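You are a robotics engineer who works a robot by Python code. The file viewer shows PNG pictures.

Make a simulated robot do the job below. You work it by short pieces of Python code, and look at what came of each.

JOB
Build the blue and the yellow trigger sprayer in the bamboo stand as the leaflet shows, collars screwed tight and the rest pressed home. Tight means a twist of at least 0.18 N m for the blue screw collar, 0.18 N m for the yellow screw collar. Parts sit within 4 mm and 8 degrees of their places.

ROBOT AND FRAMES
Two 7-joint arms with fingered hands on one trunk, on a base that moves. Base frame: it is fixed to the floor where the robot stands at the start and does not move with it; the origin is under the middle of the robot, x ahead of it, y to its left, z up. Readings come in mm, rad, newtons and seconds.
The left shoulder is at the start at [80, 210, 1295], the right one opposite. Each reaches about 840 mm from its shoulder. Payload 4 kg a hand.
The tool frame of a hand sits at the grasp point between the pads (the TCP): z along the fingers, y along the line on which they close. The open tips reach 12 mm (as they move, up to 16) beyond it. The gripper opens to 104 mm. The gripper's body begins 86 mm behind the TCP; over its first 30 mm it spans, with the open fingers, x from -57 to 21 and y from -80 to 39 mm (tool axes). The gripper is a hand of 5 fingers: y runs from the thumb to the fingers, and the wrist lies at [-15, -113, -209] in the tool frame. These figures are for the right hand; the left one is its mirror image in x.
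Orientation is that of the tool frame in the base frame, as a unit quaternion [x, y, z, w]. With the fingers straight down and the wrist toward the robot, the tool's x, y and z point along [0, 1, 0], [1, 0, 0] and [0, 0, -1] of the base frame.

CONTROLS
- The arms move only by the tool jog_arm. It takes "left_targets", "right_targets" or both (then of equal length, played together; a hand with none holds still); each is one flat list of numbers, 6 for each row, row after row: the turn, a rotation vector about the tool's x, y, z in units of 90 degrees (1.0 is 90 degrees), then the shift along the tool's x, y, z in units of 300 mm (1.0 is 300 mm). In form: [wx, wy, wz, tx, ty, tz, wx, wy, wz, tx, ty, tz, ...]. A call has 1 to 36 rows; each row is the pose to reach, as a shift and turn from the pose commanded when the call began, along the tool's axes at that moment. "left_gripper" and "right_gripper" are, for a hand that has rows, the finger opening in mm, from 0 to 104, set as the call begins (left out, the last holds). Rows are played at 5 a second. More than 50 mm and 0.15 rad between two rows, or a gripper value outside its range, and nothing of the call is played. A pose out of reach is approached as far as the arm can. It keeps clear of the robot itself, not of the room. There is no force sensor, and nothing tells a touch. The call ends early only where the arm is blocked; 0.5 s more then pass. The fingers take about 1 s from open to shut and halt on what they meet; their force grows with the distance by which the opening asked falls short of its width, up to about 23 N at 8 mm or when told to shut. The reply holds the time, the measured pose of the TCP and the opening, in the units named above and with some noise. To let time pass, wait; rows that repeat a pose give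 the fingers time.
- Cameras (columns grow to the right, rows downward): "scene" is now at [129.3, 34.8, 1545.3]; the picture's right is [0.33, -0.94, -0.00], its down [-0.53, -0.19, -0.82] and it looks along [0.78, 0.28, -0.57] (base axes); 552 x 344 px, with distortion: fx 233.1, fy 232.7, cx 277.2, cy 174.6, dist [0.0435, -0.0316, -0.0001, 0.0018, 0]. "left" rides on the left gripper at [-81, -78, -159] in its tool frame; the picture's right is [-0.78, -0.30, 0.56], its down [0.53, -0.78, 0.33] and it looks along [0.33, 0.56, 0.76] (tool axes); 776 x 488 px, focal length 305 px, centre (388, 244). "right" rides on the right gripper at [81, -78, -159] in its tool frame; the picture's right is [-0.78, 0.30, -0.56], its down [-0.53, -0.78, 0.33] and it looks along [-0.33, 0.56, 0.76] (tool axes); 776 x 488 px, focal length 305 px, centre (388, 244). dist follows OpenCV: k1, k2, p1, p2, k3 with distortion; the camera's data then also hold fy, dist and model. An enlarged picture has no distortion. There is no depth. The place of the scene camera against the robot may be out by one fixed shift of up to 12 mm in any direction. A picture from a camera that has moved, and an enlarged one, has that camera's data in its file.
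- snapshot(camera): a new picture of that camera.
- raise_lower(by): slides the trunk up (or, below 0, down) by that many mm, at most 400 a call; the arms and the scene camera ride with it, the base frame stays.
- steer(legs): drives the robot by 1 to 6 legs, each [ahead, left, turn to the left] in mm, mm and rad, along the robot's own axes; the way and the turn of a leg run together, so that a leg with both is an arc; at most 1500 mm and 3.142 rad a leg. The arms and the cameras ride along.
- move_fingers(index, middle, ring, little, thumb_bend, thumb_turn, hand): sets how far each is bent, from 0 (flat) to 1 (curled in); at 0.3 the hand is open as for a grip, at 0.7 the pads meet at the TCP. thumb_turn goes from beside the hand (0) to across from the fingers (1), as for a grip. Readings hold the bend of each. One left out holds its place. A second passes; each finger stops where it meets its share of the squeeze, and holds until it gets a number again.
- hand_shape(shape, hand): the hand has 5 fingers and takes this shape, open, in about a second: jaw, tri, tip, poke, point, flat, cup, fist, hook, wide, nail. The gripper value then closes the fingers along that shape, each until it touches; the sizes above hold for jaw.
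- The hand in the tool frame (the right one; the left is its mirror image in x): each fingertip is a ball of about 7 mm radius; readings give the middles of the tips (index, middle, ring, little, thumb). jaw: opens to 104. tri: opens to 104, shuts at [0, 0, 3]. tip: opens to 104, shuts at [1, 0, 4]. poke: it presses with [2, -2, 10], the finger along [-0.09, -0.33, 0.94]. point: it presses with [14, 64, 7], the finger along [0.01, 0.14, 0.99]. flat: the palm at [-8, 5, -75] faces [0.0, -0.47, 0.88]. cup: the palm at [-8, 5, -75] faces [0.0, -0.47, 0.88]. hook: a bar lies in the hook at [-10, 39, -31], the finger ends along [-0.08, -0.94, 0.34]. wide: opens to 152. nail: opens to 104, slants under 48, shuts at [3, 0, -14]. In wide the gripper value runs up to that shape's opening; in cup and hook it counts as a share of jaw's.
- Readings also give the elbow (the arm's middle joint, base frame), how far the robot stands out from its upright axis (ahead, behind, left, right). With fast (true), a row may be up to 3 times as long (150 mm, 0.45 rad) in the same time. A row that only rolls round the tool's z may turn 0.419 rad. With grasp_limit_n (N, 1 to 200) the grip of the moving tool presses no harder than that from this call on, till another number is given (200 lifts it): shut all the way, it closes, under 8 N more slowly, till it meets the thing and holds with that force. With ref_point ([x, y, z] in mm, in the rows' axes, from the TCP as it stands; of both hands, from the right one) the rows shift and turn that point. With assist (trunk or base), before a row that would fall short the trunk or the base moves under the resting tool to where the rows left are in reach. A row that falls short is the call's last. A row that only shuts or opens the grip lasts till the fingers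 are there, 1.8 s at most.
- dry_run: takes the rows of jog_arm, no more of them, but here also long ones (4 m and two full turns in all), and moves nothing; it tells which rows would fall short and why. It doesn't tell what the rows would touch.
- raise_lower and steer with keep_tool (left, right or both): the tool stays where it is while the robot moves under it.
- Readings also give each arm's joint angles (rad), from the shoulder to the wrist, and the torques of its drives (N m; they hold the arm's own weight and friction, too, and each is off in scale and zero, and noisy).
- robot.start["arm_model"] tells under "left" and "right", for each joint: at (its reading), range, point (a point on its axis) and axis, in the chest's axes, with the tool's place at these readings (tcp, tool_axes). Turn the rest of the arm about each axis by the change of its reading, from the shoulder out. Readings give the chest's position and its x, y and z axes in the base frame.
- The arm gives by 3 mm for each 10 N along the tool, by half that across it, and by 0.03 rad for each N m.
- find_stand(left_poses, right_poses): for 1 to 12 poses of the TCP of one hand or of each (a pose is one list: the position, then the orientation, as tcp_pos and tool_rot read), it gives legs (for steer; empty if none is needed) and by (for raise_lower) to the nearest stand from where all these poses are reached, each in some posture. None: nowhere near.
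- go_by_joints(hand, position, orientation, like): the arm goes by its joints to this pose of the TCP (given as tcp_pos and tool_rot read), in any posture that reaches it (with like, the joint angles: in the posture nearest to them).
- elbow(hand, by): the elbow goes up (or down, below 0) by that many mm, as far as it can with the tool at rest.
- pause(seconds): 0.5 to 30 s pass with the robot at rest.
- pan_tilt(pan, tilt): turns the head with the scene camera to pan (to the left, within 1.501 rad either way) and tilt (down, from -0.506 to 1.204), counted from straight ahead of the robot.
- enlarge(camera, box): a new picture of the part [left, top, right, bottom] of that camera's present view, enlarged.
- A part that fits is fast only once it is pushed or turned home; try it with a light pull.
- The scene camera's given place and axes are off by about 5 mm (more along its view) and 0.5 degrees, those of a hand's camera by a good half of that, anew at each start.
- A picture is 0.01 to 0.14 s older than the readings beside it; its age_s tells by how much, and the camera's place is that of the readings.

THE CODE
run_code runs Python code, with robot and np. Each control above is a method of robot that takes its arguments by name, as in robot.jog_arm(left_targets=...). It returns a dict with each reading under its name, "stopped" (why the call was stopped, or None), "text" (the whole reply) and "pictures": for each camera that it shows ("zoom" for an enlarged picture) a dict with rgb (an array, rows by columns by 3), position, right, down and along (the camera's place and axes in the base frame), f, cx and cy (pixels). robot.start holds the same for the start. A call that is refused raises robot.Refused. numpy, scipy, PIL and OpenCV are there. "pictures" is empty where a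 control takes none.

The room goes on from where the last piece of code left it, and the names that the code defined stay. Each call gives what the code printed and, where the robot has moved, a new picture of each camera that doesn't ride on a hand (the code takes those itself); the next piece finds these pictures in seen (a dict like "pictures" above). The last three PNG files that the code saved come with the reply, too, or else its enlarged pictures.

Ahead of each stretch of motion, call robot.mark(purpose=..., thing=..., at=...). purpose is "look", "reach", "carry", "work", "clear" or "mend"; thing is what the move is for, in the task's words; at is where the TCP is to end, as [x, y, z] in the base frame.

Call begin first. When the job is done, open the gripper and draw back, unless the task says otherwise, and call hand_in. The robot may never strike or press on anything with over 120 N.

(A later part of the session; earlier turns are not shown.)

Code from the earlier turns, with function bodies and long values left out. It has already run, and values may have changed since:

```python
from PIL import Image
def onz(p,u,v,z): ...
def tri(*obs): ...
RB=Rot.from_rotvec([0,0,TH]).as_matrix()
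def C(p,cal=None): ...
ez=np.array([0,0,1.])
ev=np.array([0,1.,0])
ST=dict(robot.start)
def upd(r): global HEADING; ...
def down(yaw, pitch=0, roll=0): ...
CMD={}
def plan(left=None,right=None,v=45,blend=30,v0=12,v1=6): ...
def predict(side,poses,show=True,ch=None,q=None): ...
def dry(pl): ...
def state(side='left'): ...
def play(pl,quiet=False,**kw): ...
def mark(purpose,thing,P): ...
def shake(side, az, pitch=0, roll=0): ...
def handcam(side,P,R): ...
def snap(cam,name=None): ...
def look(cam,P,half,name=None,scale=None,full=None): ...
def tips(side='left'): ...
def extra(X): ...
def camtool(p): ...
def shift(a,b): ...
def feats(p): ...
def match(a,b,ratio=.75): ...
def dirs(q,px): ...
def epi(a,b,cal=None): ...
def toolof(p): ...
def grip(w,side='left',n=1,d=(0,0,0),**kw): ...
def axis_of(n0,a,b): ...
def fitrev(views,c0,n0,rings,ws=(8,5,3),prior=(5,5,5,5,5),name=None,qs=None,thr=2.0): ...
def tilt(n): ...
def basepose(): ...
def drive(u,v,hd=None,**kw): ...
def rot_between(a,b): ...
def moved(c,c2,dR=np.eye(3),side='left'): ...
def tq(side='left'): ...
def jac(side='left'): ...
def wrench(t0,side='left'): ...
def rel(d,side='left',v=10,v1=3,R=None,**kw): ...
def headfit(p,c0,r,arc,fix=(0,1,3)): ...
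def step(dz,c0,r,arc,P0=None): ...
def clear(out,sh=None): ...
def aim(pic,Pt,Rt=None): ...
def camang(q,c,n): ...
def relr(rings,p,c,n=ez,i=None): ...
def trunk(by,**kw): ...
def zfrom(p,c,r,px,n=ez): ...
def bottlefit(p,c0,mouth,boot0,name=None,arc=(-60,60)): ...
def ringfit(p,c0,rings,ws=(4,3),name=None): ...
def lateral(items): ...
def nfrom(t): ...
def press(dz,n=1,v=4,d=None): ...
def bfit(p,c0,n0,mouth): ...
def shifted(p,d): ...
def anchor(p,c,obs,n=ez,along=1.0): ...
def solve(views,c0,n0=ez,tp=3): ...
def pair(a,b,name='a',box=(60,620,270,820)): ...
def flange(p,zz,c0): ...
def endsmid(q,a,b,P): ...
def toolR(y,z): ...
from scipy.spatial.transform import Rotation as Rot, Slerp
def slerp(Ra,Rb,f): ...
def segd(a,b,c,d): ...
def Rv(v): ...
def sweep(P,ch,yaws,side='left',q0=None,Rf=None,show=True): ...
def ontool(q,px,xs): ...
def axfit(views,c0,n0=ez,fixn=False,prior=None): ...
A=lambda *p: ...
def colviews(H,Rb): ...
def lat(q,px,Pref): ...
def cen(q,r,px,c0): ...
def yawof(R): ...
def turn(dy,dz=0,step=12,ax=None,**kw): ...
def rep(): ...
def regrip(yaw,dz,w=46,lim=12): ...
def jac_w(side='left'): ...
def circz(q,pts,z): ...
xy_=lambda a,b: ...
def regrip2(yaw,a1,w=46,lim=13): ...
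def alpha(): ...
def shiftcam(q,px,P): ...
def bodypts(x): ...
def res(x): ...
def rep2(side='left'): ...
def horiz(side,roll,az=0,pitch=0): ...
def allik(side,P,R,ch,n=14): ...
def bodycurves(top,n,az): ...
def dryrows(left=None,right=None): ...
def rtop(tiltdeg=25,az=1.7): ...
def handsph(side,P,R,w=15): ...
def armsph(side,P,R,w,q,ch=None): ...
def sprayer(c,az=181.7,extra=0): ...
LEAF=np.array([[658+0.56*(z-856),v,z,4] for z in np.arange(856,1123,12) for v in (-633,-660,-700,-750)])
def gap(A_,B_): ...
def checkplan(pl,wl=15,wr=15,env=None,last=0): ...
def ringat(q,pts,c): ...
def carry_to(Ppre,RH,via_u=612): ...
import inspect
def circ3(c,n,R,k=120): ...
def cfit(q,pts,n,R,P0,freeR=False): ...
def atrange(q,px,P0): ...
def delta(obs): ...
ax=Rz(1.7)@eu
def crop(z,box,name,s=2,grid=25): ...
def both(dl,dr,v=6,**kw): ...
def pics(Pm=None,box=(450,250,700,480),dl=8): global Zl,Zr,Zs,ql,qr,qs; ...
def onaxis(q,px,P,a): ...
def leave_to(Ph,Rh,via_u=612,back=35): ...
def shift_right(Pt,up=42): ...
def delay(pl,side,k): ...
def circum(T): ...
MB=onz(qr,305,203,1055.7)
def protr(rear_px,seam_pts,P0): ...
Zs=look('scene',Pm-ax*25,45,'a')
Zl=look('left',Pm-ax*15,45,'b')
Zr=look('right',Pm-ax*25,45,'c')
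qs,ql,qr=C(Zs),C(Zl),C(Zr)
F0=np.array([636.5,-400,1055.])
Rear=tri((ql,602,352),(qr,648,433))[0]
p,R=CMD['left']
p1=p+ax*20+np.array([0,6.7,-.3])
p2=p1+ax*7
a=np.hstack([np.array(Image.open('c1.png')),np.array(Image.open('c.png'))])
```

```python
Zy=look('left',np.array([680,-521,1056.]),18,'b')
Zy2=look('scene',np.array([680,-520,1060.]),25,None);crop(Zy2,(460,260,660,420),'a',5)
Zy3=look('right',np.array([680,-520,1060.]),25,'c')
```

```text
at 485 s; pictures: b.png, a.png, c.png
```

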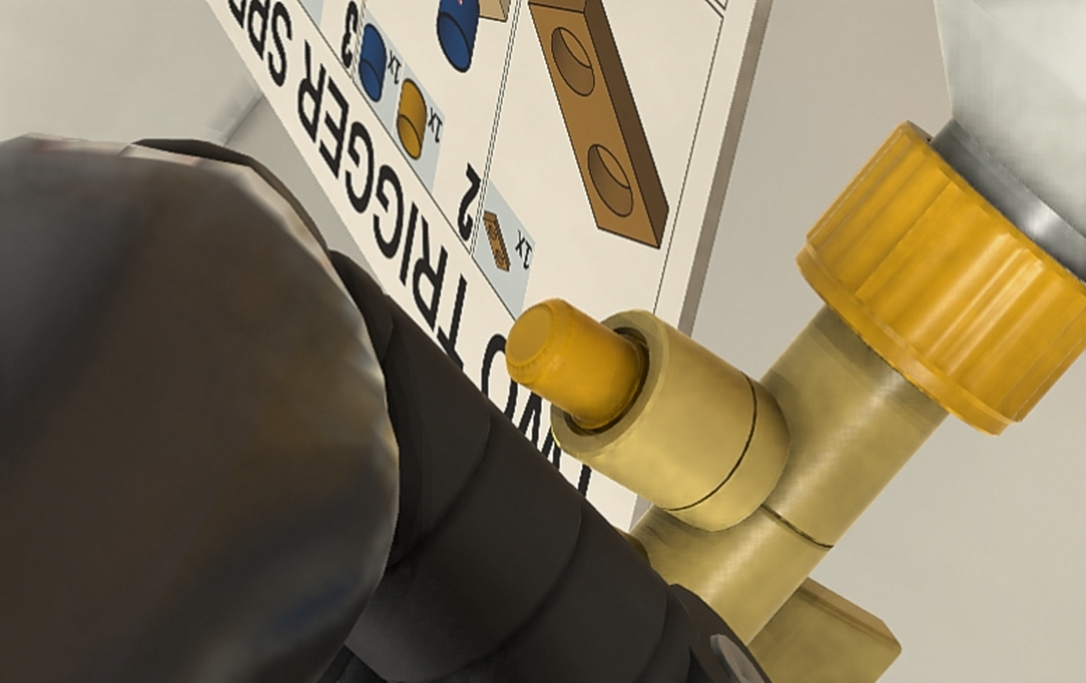

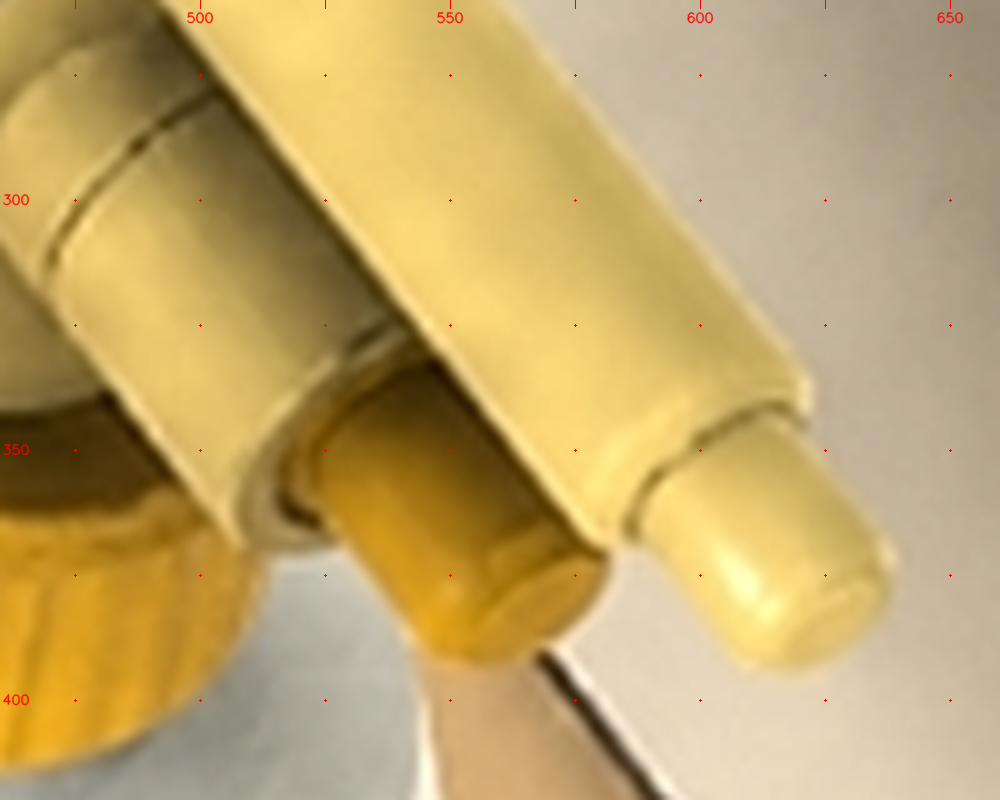

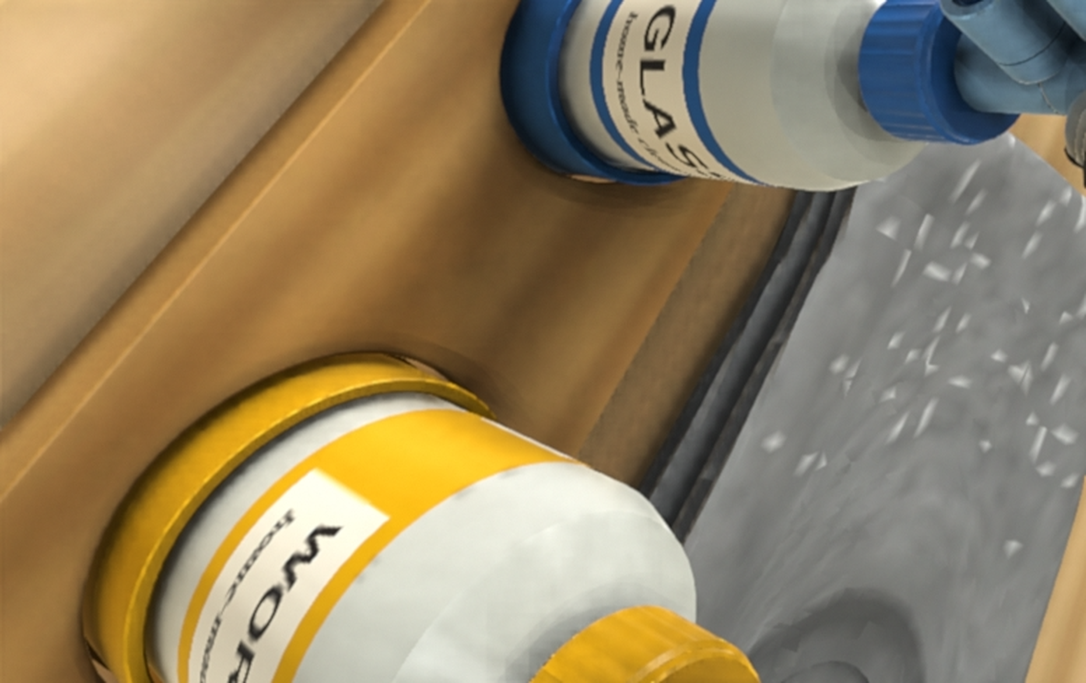

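```python
q1,q2=C(Zy),C(Zy2)
RY,e=tri((q1,530,337),(q2,568,382));print(RY,e)
print('peg',onz(q2,627,383,1078.3),'rear',onz(q2,568,382,1055.3),onz(q1,530,337,1055.3))
Rb=np.array([668.5,-393.7,1055.2])
print('blue peg',onz(qs,601,384,1078.3), 'blue rear(left cam)', onz(C(Zl),470,335,1055.3))
print(CMD['left'][0],CMD['right'][0])
```

```text
[ 674.46 -518.5  1055.45] [1.5, 1.5]
peg [ 655.15 -519.38 1078.3 ] rear [ 673.24 -519.4  1055.3 ] [ 674.9  -516.49 1055.3 ]
blue peg [ 647.53 -392.87 1078.3 ] blue rear(left cam) [ 665.72 -390.06 1055.3 ]
[ 654.9  -386.58 1059.26] [ 708.2 -395.3 1077.8]
at 485 s; pictures: none, as the robot has not moved
```

```python
p,R=CMD['left'];PRY=np.array([713.8,-521,1078.2])
Ly=p+np.array([5.5-6,-127.5,0])
L=plan(left=[(p-ax*12,R),(np.array([p[0]-12,Ly[1]+10,p[2]]),R),(Ly,R)],v=17,v0=6,v1=5,blend=8)['left']
Rr=[CMD['right']]+plan(right=shift_right(PRY),v=20,v0=6,v1=5,blend=20)['right']
n=max(len(L),len(Rr));L=L+[L[-1]]*(n-len(L));Rr=Rr+[Rr[-1]]*(n-len(Rr))
pl={'left':L,'right':Rr};dry(pl)
ENV=np.vstack([sprayer((709,-393.5),181,1),sprayer((715,-519),181,1),LEAF])
checkplan(pl,0,38,ENV)
mark('reach','yellow sprayer body',PRY)
play(pl,right_gripper=38)
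Zr=look('right',np.array([705,-519,1070.]),35,'c');qr=C(Zr); Zs=look('scene',np.array([670,-519,1060.]),25,None);crop(Zs,(400,220,700,480),'a',3)
print(tips('right')[[0,1,4]],tips('left')[0])
```

```text
12 rows; every row is in reach
left fingertips at the last pose, as now bent (base frame): [[726.0, -417.0, 1055.0], [675.0, -419.0, 1065.0], [667.0, -421.0, 1080.0], [660.0, -423.0, 1092.0], [682.0, -416.0, 1050.0]]
right fingertips at the last pose, as now bent (base frame): [[771.0, -401.0, 1073.0], [787.0, -395.0, 1080.0], [776.0, -418.0, 1149.0], [785.0, -416.0, 1158.0], [783.0, -426.0, 1076.0]]
arm-arm (33, 2, 3) row 0 of 12
left-env (-1, 1, 31) row 0 of 12
right-env (7, 0, 12) row 0 of 12
{'left': array([-0.29,  0.23, -0.75,  1.32, -1.31, -1.08, -0.2 ]), 'right': array([-0.19,  0.99, -0.12,  0.71,  0.87, -1.69, -2.17])}
t 488.2 left tcp [ 655.2 -516.5 1055.7] meas-cmd [ 0.8 -2.4 -3.6] rot [ 0.22 -0.06  0.32] open 0.0 q [-0.314, 0.236, -0.73, 1.299, -1.319, -1.094, -0.194] elb [ 521. -101. 1104.] chest z 1396.7
t 488.2 right tcp [ 714.4 -521.4 1080. ] meas-cmd [ 0.6 -0.4  1.8] rot [ 0.34 -0.19  0.07] open 39.1 q [-0.187, 0.979, -0.124, 0.742, 0.876, -1.695, -2.15] elb [ 382. -491. 1215.] chest z 1396.7
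[[ 707.12 -494.96 1073.02]
 [ 723.6  -495.41 1082.19]
 [ 716.23 -548.14 1077.98]] [ 657.96 -515.68 1053.27]
at 488 s; pictures: scene, c.png, a.png
```

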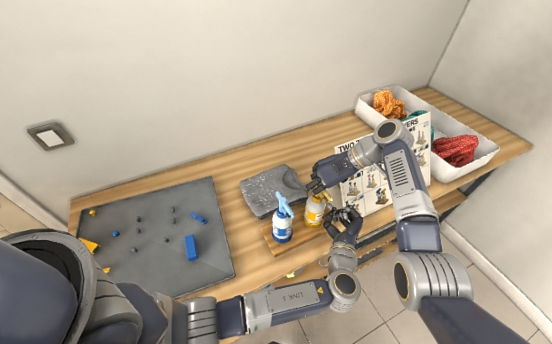

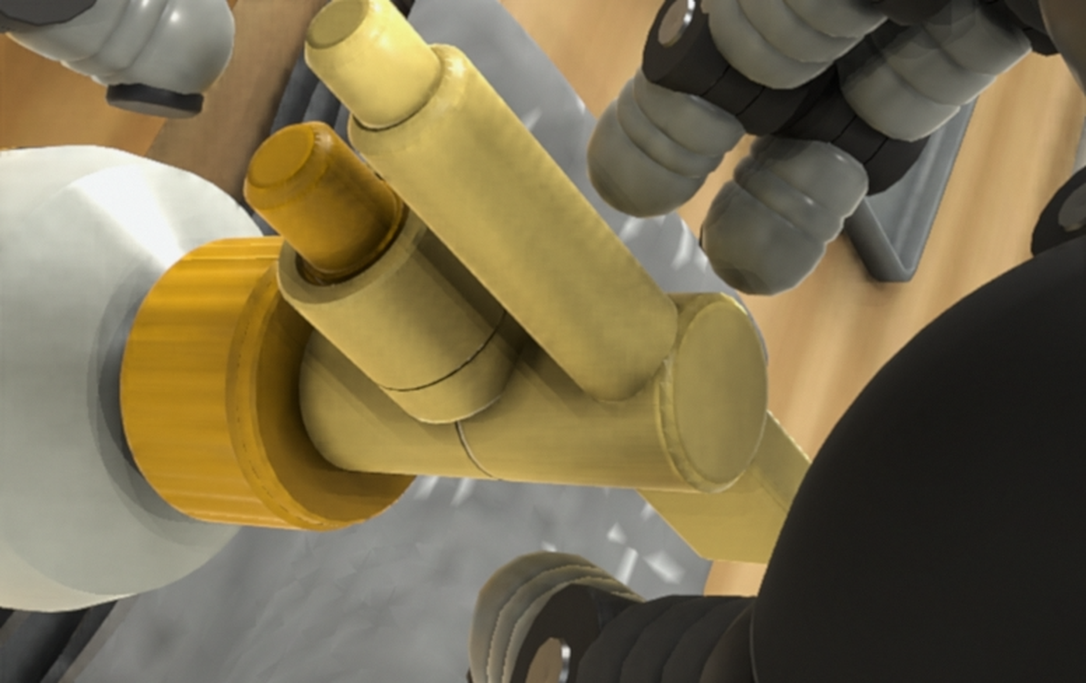

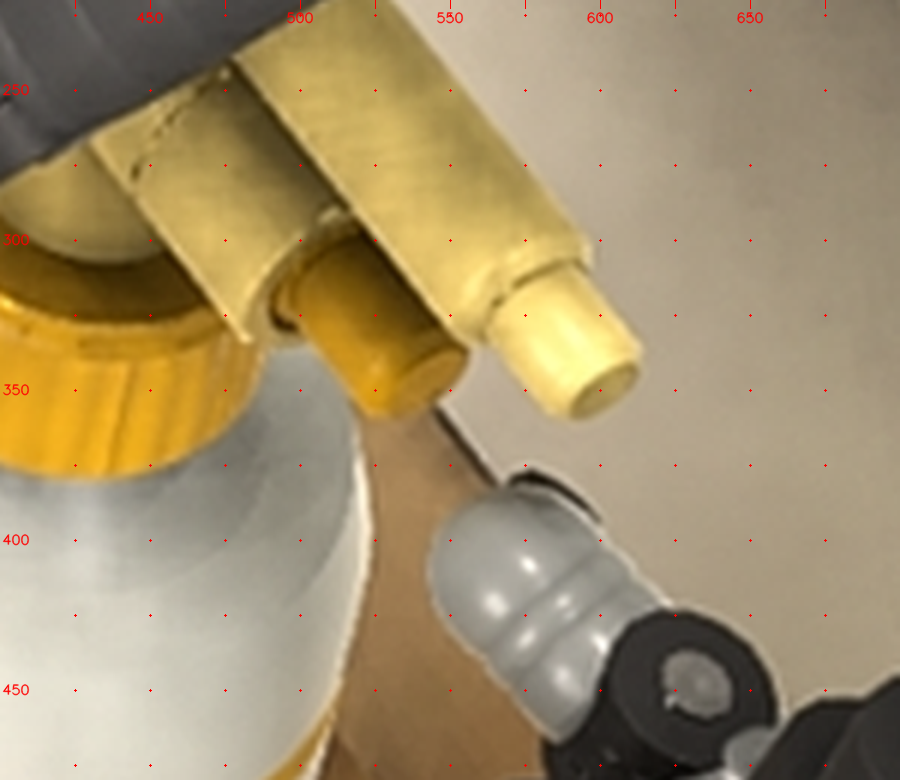

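```python
qs=C(Zs);print('stem',onz(qr,718,391,1085.0))
def protr2(rear_px,seam_pts,P0,off):
    se=cfit(qr,seam_pts,ax,9.4,atrange(qr,np.mean(seam_pts,0)+np.array(off),P0+ax*15.5))
    return onaxis(qr,rear_px,se[0],ax),se[2]
print(protr2((281,157),[(382,387),(410,390),(450,376),(482,348),(504,315)],np.array([686,-519,1055.5]),(-15,-25)))
Rear=np.array([674,-519,1055.4]);F0=np.array([658,-516,1054.])
print(delta([(qs,atrange(qs,(575,411),F0),atrange(qs,(543,346),Rear),.7),(qr,atrange(qr,(178,38),F0),atrange(qr,(281,157),Rear),1)]))
grip(0,'right',n=2,d=(0,0.8,-0.8),grasp_limit_n=16,quiet=True)
T0=tq('left');TR0=tq('right')
p,R=CMD['left'];p1=p+ax*5+np.array([0,-5.5,1.0]);p2=p1+ax*4
mark('work','yellow piston',p2)
play(plan(left=[(p1,R),(p2,R)],v=12,v0=6,v1=5,blend=2),quiet=True)
both(ax*5,-ax*3.5,v=7)
Pm=np.array([676,-519.5,1056.])
rep2('left'); rep2('right'); print(tips('left')[0]); pics(box=(400,220,700,480))
```

```text
stem [ 716.46 -517.59 1085.  ]
((np.float64(-28.147177963793478), array([-0.01,  0.5 ,  0.3 ])), np.float64(1.0225394784420951))
(array([16.6 , -2.1 ,  1.94]), array([[-0.86,  0.17, -0.53],
       [ 0.6 , -0.12,  0.37]]))
tcp [ 665.3 -522.9 1056.7] m-c [-3.1 -3.8 -3.6] F [ 4.1 -0.3  0.6] open 0.0
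tcp [ 709.6 -520.3 1078.4] m-c [-0.7  0.   1. ] F [-3.  -1.1 -1.2] open 12.5
[ 668.82 -522.13 1054.82]
at 492 s; pictures: scene, b.png, c.png, a.png
```

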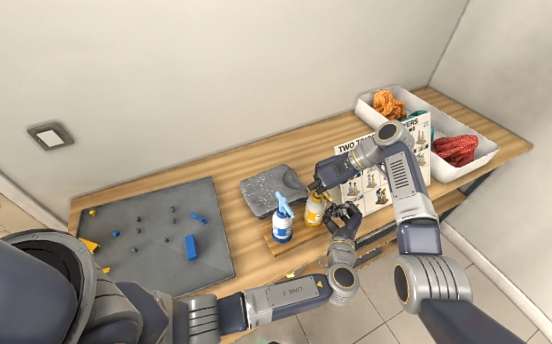

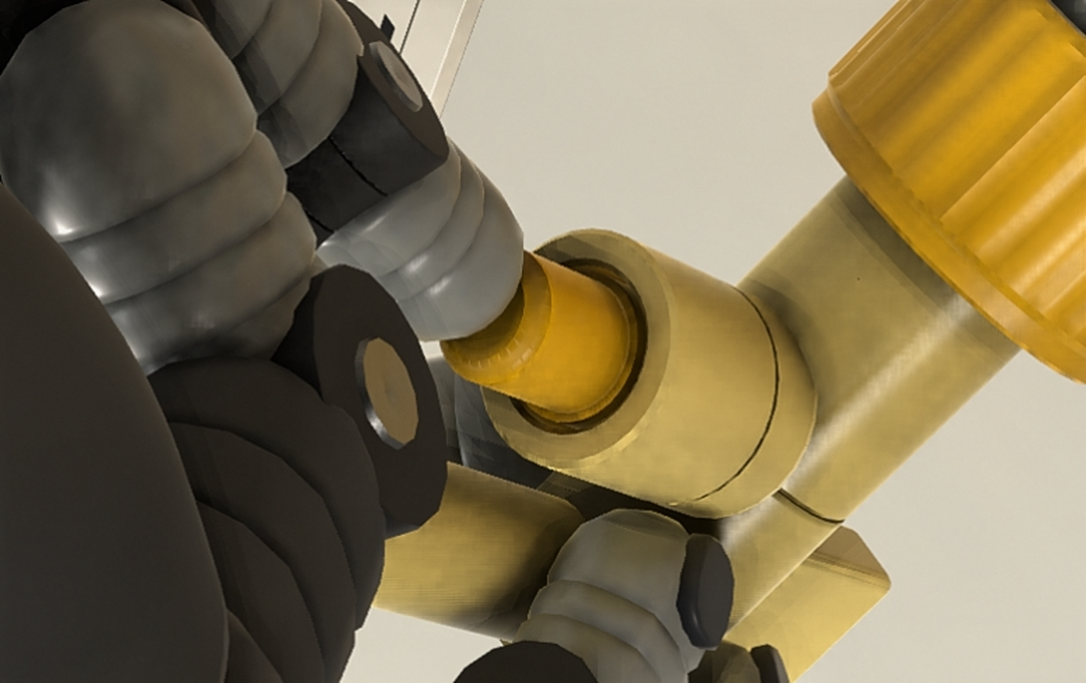

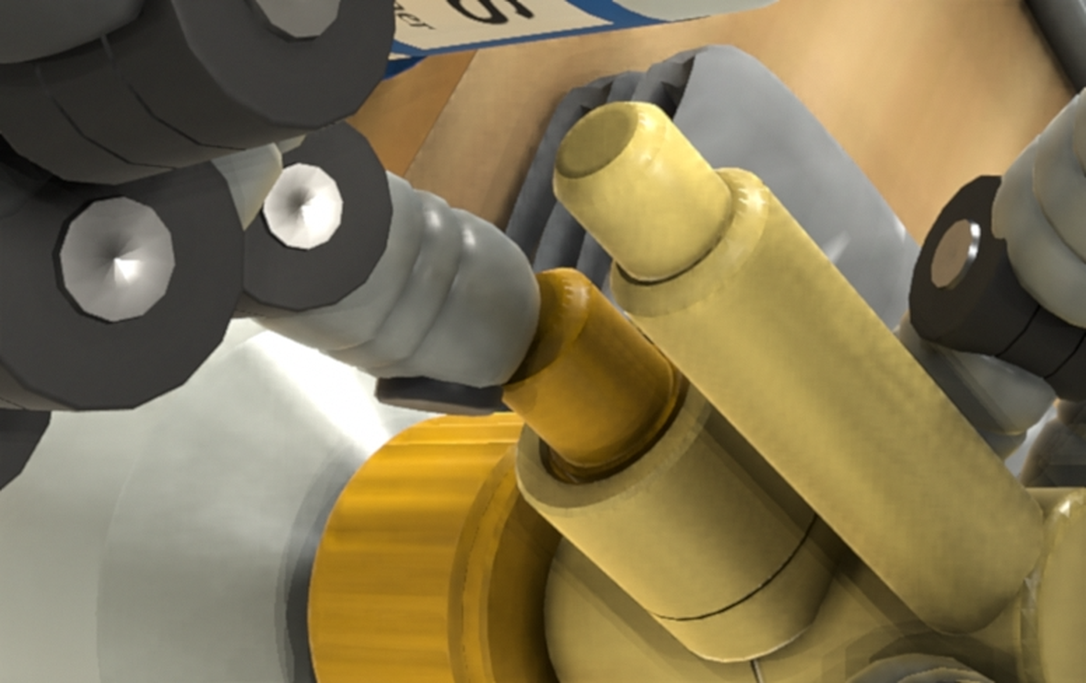

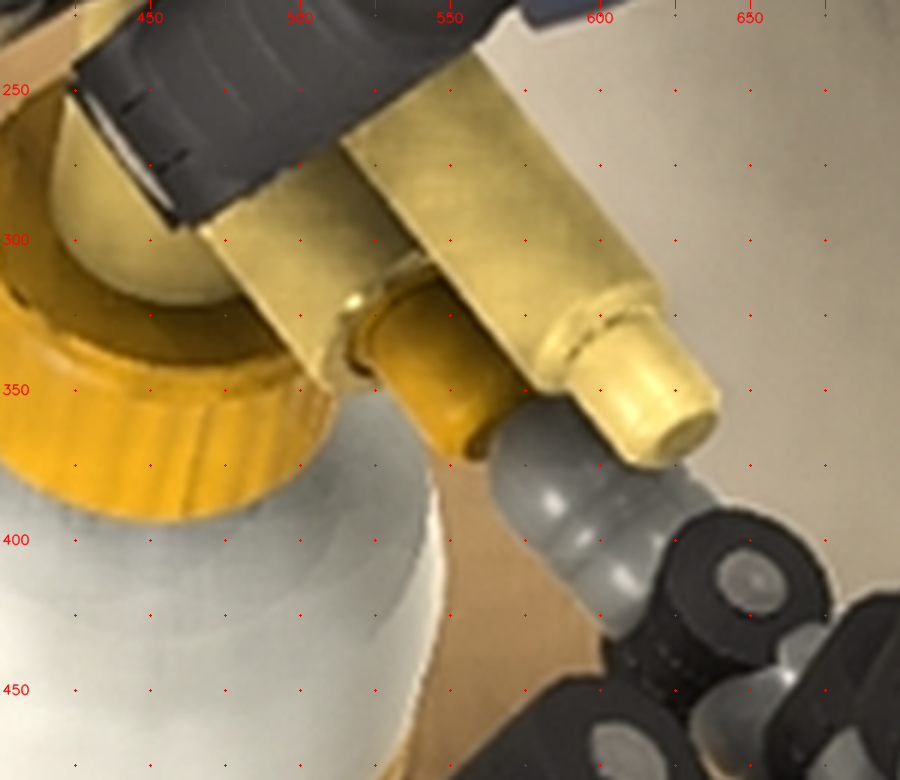

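```python
both(ax*3.5+ev*.8,-ax*2.5,v=7)
rep2('left'); rep2('right'); print(tips('left')[0]); pics(box=(400,220,700,480))
Zt=look('scene',np.array([900,20,870.]),230,'a')
```

```text
tcp [ 666.2 -522.9 1057.1] m-c [-5.7 -4.7 -3.2] F [ 8.5  0.8 -0.4] open 0.0
tcp [ 710.8 -519.9 1078.1] m-c [3.  0.5 0.7] F [-6.3 -2.  -0.4] open 12.6
[ 669.36 -521.8  1055.09]
at 492 s; pictures: scene, b.png, c.png, a.png
```

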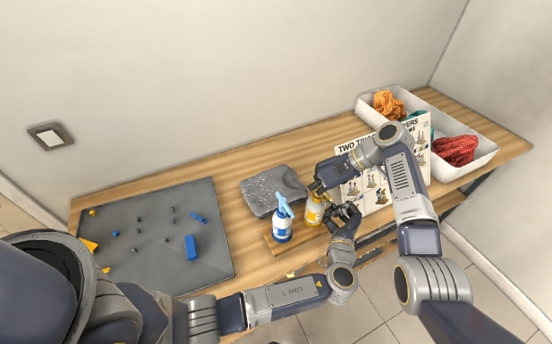

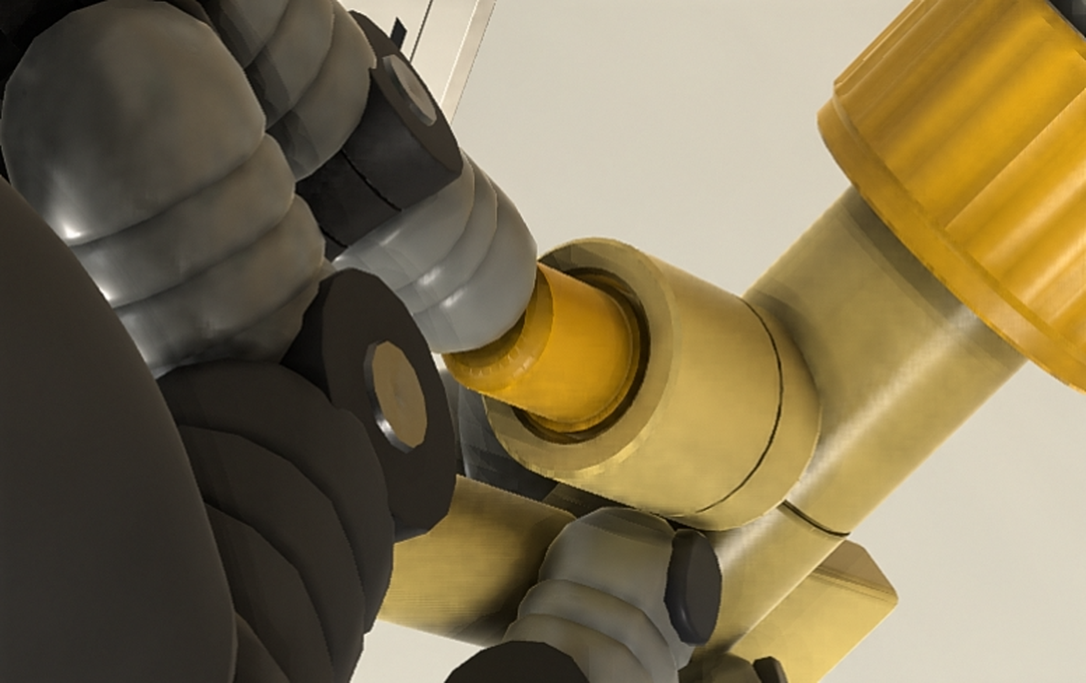

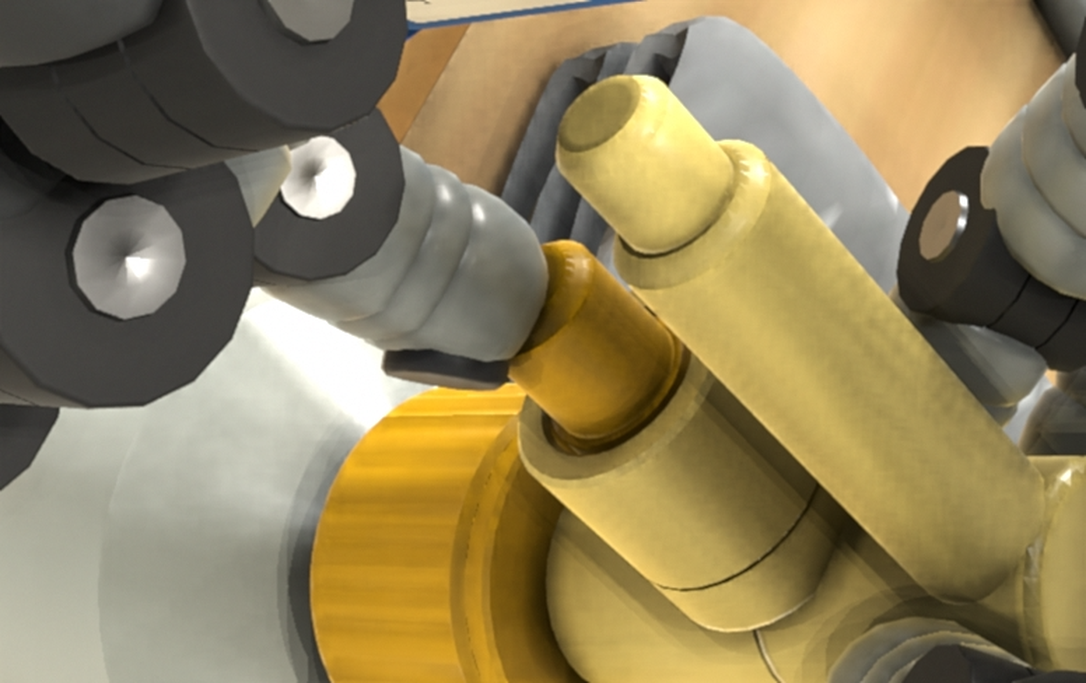

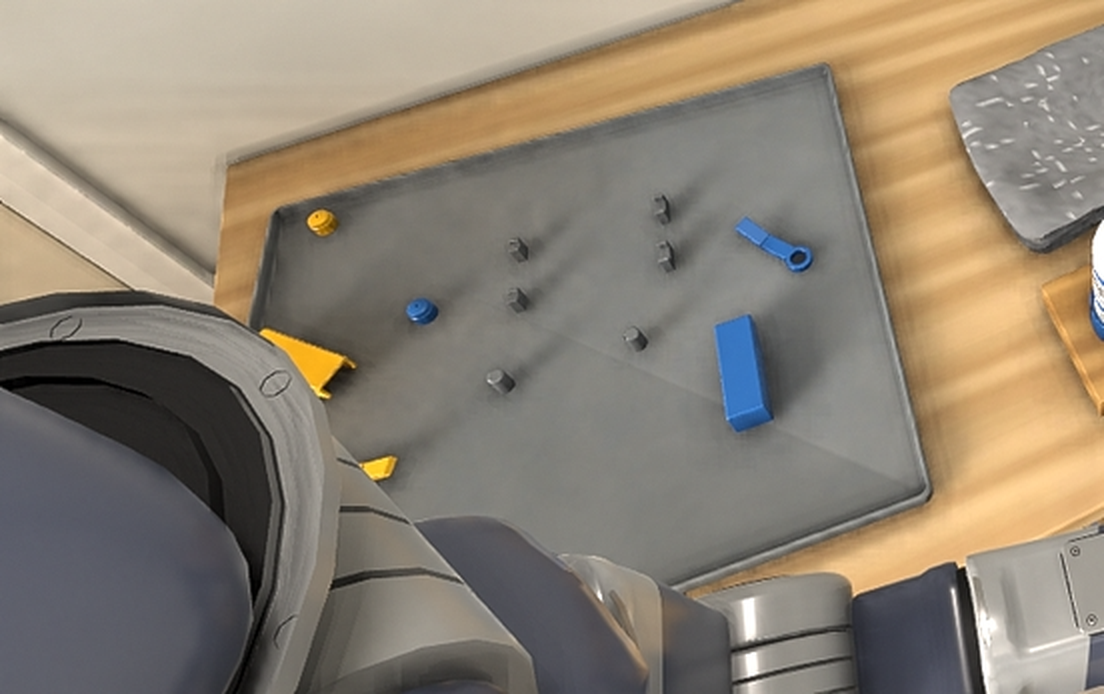

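```python
Zt=look('scene',np.array([915,-150,868.]),25,None);crop(Zt,(350,200,750,480),'a',3)
Zt2=look('right',np.array([915,-150,868.]),30,'c')
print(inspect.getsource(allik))
for yaw in (60,75,90,105,120,135):
    P=np.array([895,-162.5,878.])
    r=robot.find_stand(left_poses=[list(RB@P)+list(Rot.from_matrix(RB@down(yaw)).as_quat())]) if 'Rot' in globals() else None
    print(yaw,r and r['text'])
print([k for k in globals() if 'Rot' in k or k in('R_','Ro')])
```

```text
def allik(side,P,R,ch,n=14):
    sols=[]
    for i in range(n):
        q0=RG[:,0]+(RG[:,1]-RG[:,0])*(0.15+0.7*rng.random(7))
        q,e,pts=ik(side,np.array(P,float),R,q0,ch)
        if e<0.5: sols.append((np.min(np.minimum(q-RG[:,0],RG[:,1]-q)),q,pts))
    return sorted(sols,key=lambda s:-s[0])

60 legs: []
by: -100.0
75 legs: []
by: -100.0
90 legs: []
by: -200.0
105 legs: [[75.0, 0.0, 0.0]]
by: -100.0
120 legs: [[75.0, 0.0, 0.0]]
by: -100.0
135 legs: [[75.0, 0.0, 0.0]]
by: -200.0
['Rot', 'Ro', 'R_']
at 492 s; pictures: scene, a.png, c.png
```

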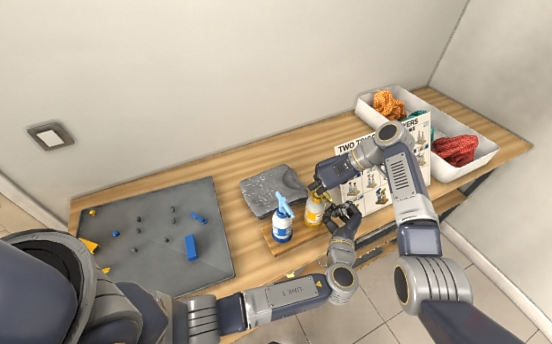

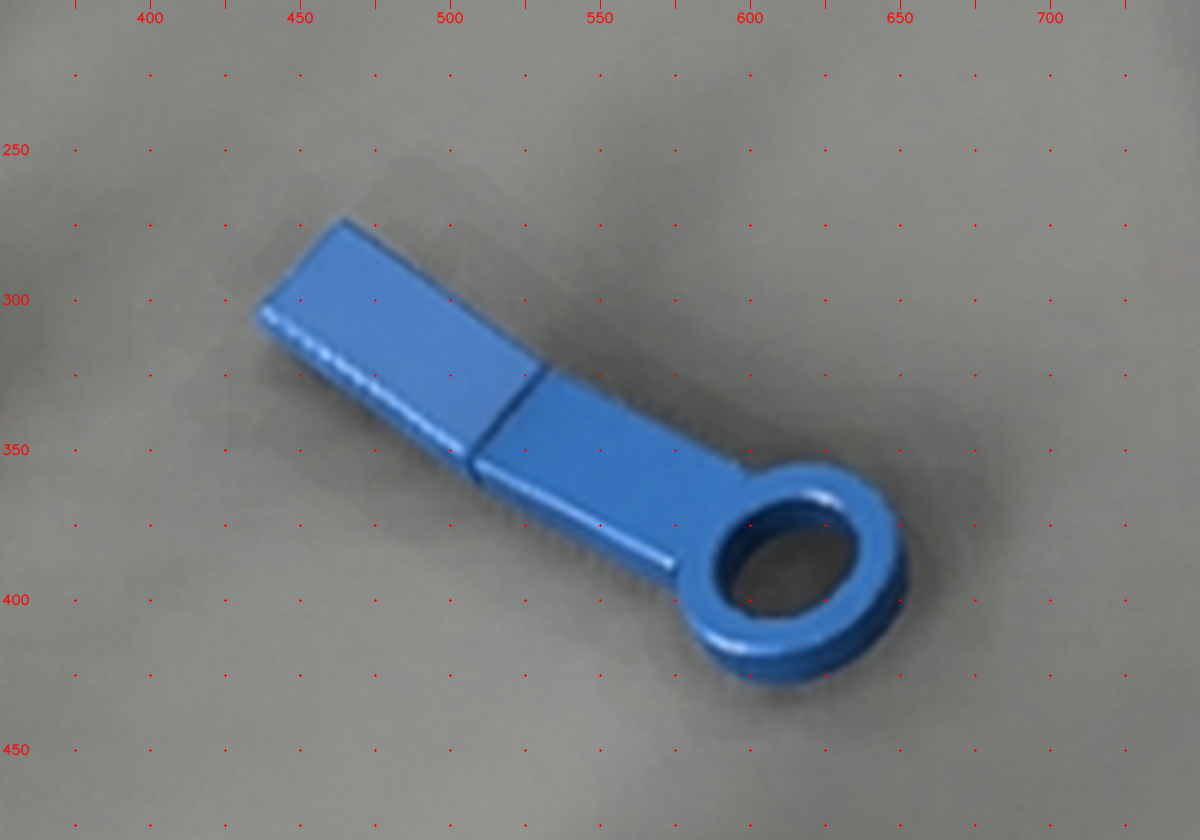

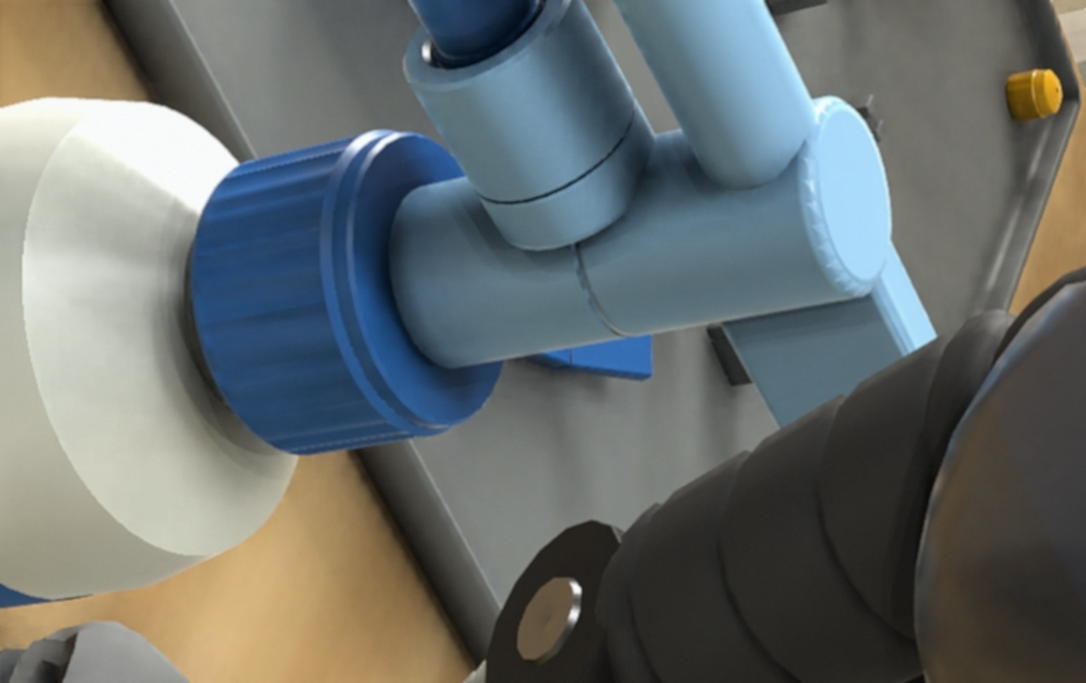

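```python
Rt=down(-7);Ph=np.array([871,205,915.])
p,R=CMD['left'];p2,R2=CMD['right']
L=plan(left=leave_to(Ph,Rt,via_u=618,back=42),v=42,v0=8,blend=25)['left']
Rr=[(p2+ax*3,R2),(p2+ax*6,R2)];Rr=Rr+[Rr[-1]]*(len(L)-2)
pl={'left':L,'right':Rr};dry(pl);checkplan(pl,0,15,ENV)
```

```text
32 rows; every row is in reach
left fingertips at the last pose, as now bent (base frame): [[832.0, 324.0, 911.0], [829.0, 335.0, 961.0], [826.0, 351.0, 969.0], [823.0, 363.0, 976.0], [830.0, 320.0, 955.0]]
right fingertips at the last pose, as now bent (base frame): [[772.0, -403.0, 1072.0], [788.0, -393.0, 1079.0], [777.0, -417.0, 1148.0], [785.0, -416.0, 1158.0], [784.0, -424.0, 1076.0]]
arm-arm (21, 2, 3) row 0 of 32
left-env (-5, 0, 69) row 0 of 32
right-env (-4, 1, 48) row 0 of 32
{'left': array([ 1.13,  0.51,  0.78,  1.11,  0.27, -1.27, -1.28]), 'right': array([-0.19,  0.99, -0.13,  0.72,  0.87, -1.68, -2.16])}
at 492 s; pictures: scene
```

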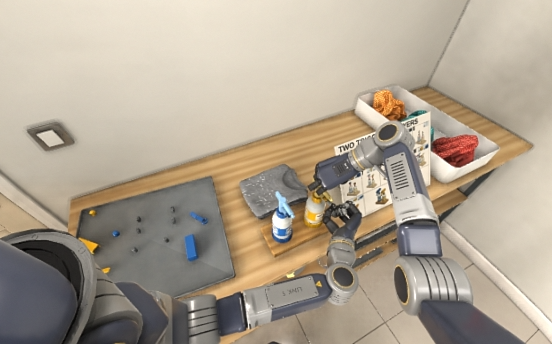

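```python
mark('reach','yellow trigger',Ph)
play(pl)
upd(robot.hand_shape(shape='tri',hand='left'))
print(ST['left_opening'] if 'left_opening' in ST else [k for k in ST])
Zl=look('left',np.array([866,182,870.]),40,'b');ql=C(Zl)
fl=snap('left'); Image.fromarray(fl['rgb']).save('a.png')
```

```text
t 500.0 left tcp [871.5 203.5 914.3] meas-cmd [ 0.5 -1.5 -0.7] rot [ 0.07 -0.09 -0.  ] open 0.0 q [1.124, 0.492, 0.784, 1.131, 0.279, -1.265, -1.278] elb [ 613.  -32. 1125.] chest z 1397.6
t 500.0 right tcp [ 713.  -519.6 1078.3] meas-cmd [-0.8  0.6  0.9] rot [ 0.27  0.06 -0.07] open 12.6 q [-0.183, 0.97, -0.124, 0.749, 0.876, -1.695, -2.152] elb [ 382. -492. 1212.] chest z 1397.6
95.5
at 502 s; pictures: scene, b.png, a.png
```

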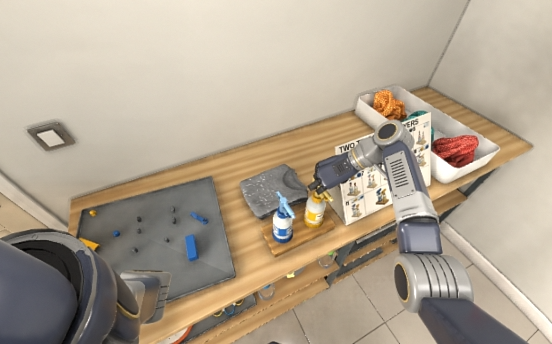

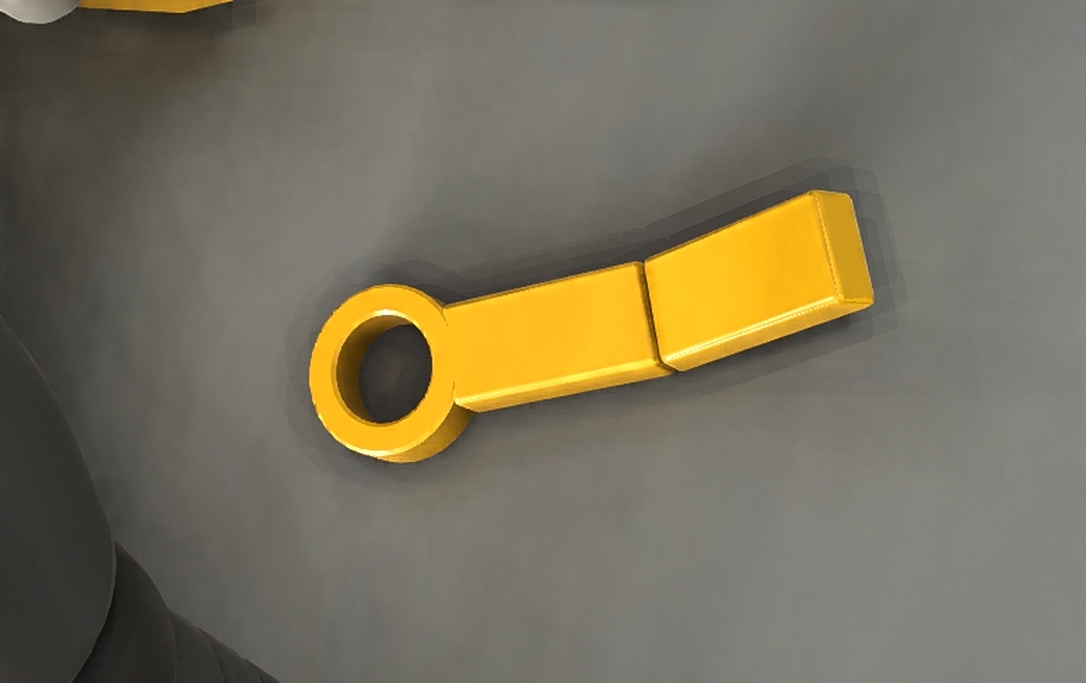

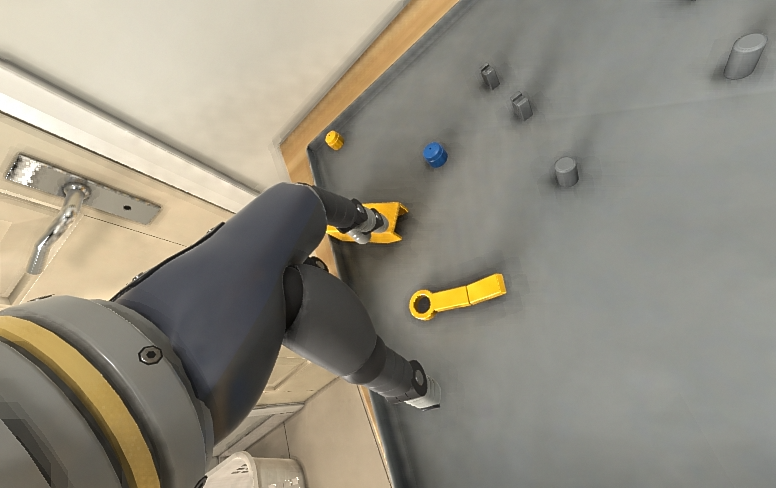

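```python
Zl=look('left',onz(ql,450,360,871),17,'b');ql=C(Zl)
crop(Zl,(250,100,850,560),'a',2)
```

```text
at 504 s; pictures: b.png, a.png
```

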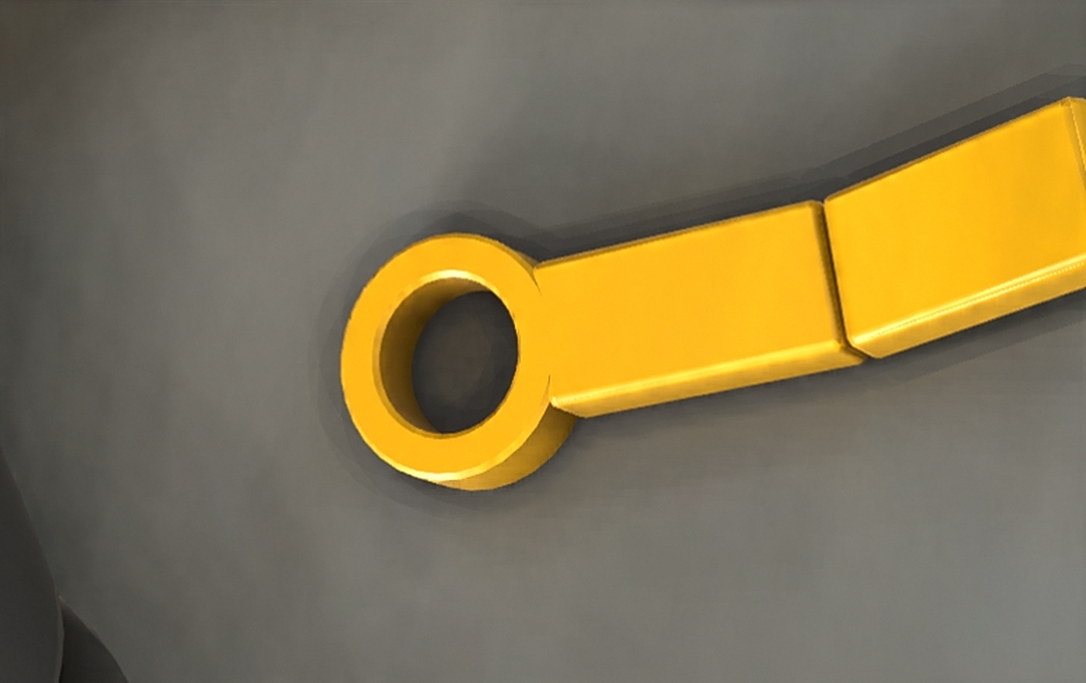

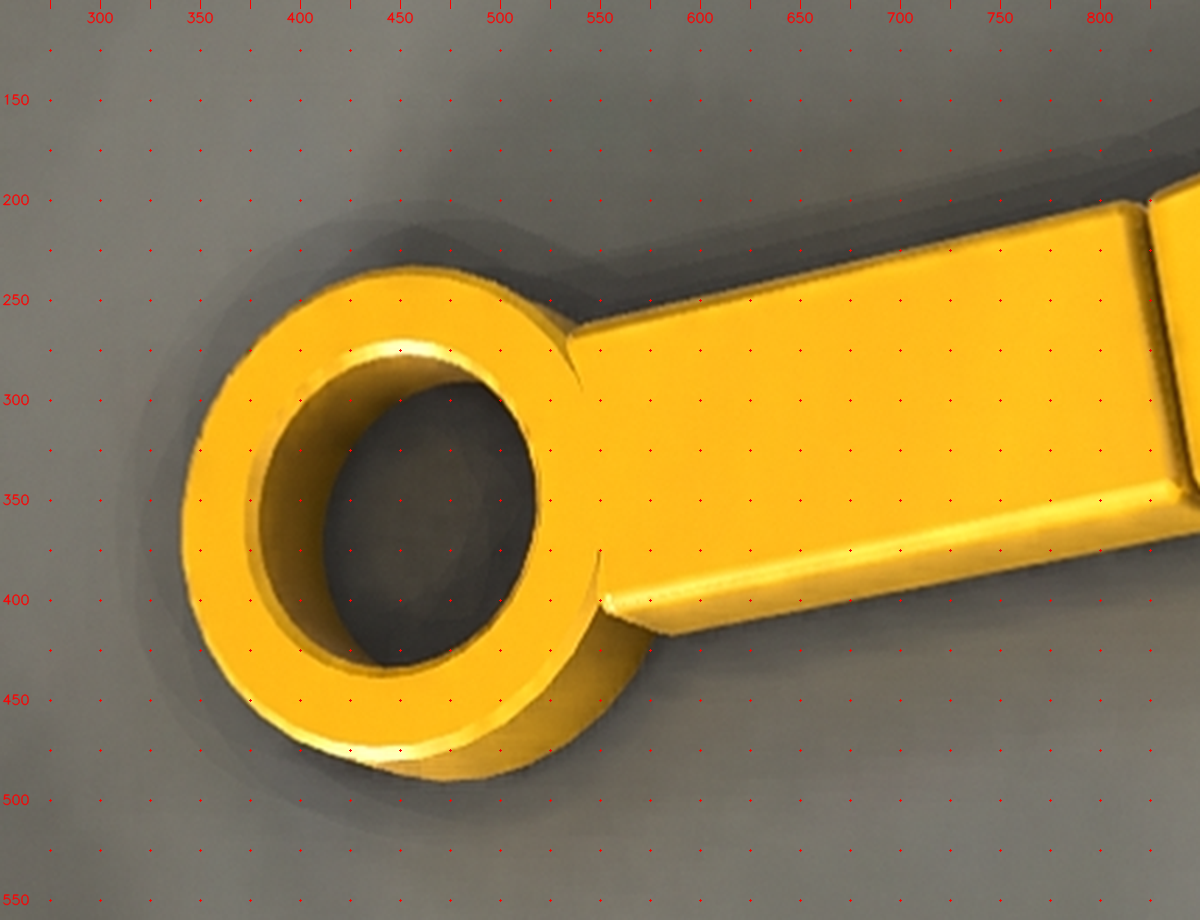

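```python
outer=[(341,365),(352,312),(395,253),(458,233),(505,245),(360,430),(400,470),(440,481),(490,468),(530,432)]
inner=[(380,360),(395,312),(452,277),(495,294),(518,345),(497,407),(445,434),(400,415)]
bot=[(412,370),(423,325),(450,300),(482,291),(420,410),(435,431)]
for z in (870,873):
    co,ro=circz(ql,outer,z);ci,ri=circz(ql,inner,z);print(z,co,ro,ci,ri)
    best=min((np.linalg.norm(circz(ql,bot,zz)[0][:2]-ci[:2]),zz) for zz in np.arange(855,872,.2));print('bottom',best)
    a=onz(ql,537,265,z);b=onz(ql,818,202,z);c=onz(ql,552,401,z);d=onz(ql,843,345,z)
    print('az',np.degrees(np.arctan2(*(b-a)[[1,0]])),np.degrees(np.arctan2(*(d-c)[[1,0]])),'w',np.linalg.norm(a-c),'bend at',np.linalg.norm((b+d)/2-co))
print(toolof(Zl)[0],CMD['left'][0])
```

```text
870 [875.64 201.74 870.  ] 10.88436971150603 [875.58 201.75 870.  ] 6.885227528719459
bottom (np.float64(0.03693227641892717), np.float64(864.2000000000021))
az -114.19363306498279 -114.32699483690843 w 11.991828491608373 bend at 35.488068000585415
873 [874.26 200.7  873.  ] 10.722761909063035 [874.19 200.72 873.  ] 6.782997769845089
bottom (np.float64(0.03642825021114172), np.float64(867.2000000000028))
az -114.19363306498289 -114.32699483690841 w 11.813777478839905 bend at 34.96115198832103
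[871.24 202.78 913.82] [871. 205. 915.]
at 504 s; pictures: none, as the robot has not moved
```

```python
Cr=np.array([874.2,200.7,873.])
Rt=down(-14);Pt=np.array([*(Cr-Rt@np.array([0,.8,0]))[:2],877.5])
Pc,_=aim(Zl,Pt);print(Pc)
T0=tq('left')
mark('reach','yellow trigger',Pt)
play(plan(left=[(Pc+ez*10,Rt),(Pc,Rt)],v=16,v0=6,v1=4,blend=4),left_gripper=36,grasp_limit_n=10)
rep2('left')
Zl=look('left',Cr,25,'b');ql=C(Zl);Pt_,Rt_=toolof(Zl);print(Pt_,(Rt_.T@(tips('left')[[0,1,4]]-Pt_).T).T)
```

```text
[873.18 203.12 878.68]
t 505.1 left tcp [874.2 200.3 877.5] meas-cmd [ 1.  -2.8 -1.2] rot [ 0.06 -0.1  -0.14] open 44.0 q [1.204, 0.532, 0.757, 0.941, 0.298, -1.22, -1.463] elb [ 617.  -10. 1134.] chest z 1397.6
tcp [874.2 200.3 877.5] m-c [ 1.  -2.8 -1.2] F [-0.5 -0.4 -0.4] open 44.0
[874.14 201.46 877.89] [[ -9.83  29.3    4.94]
 [  7.58  27.51   3.86]
 [ -0.7  -27.49   2.63]]
at 505 s; pictures: scene, b.png
```

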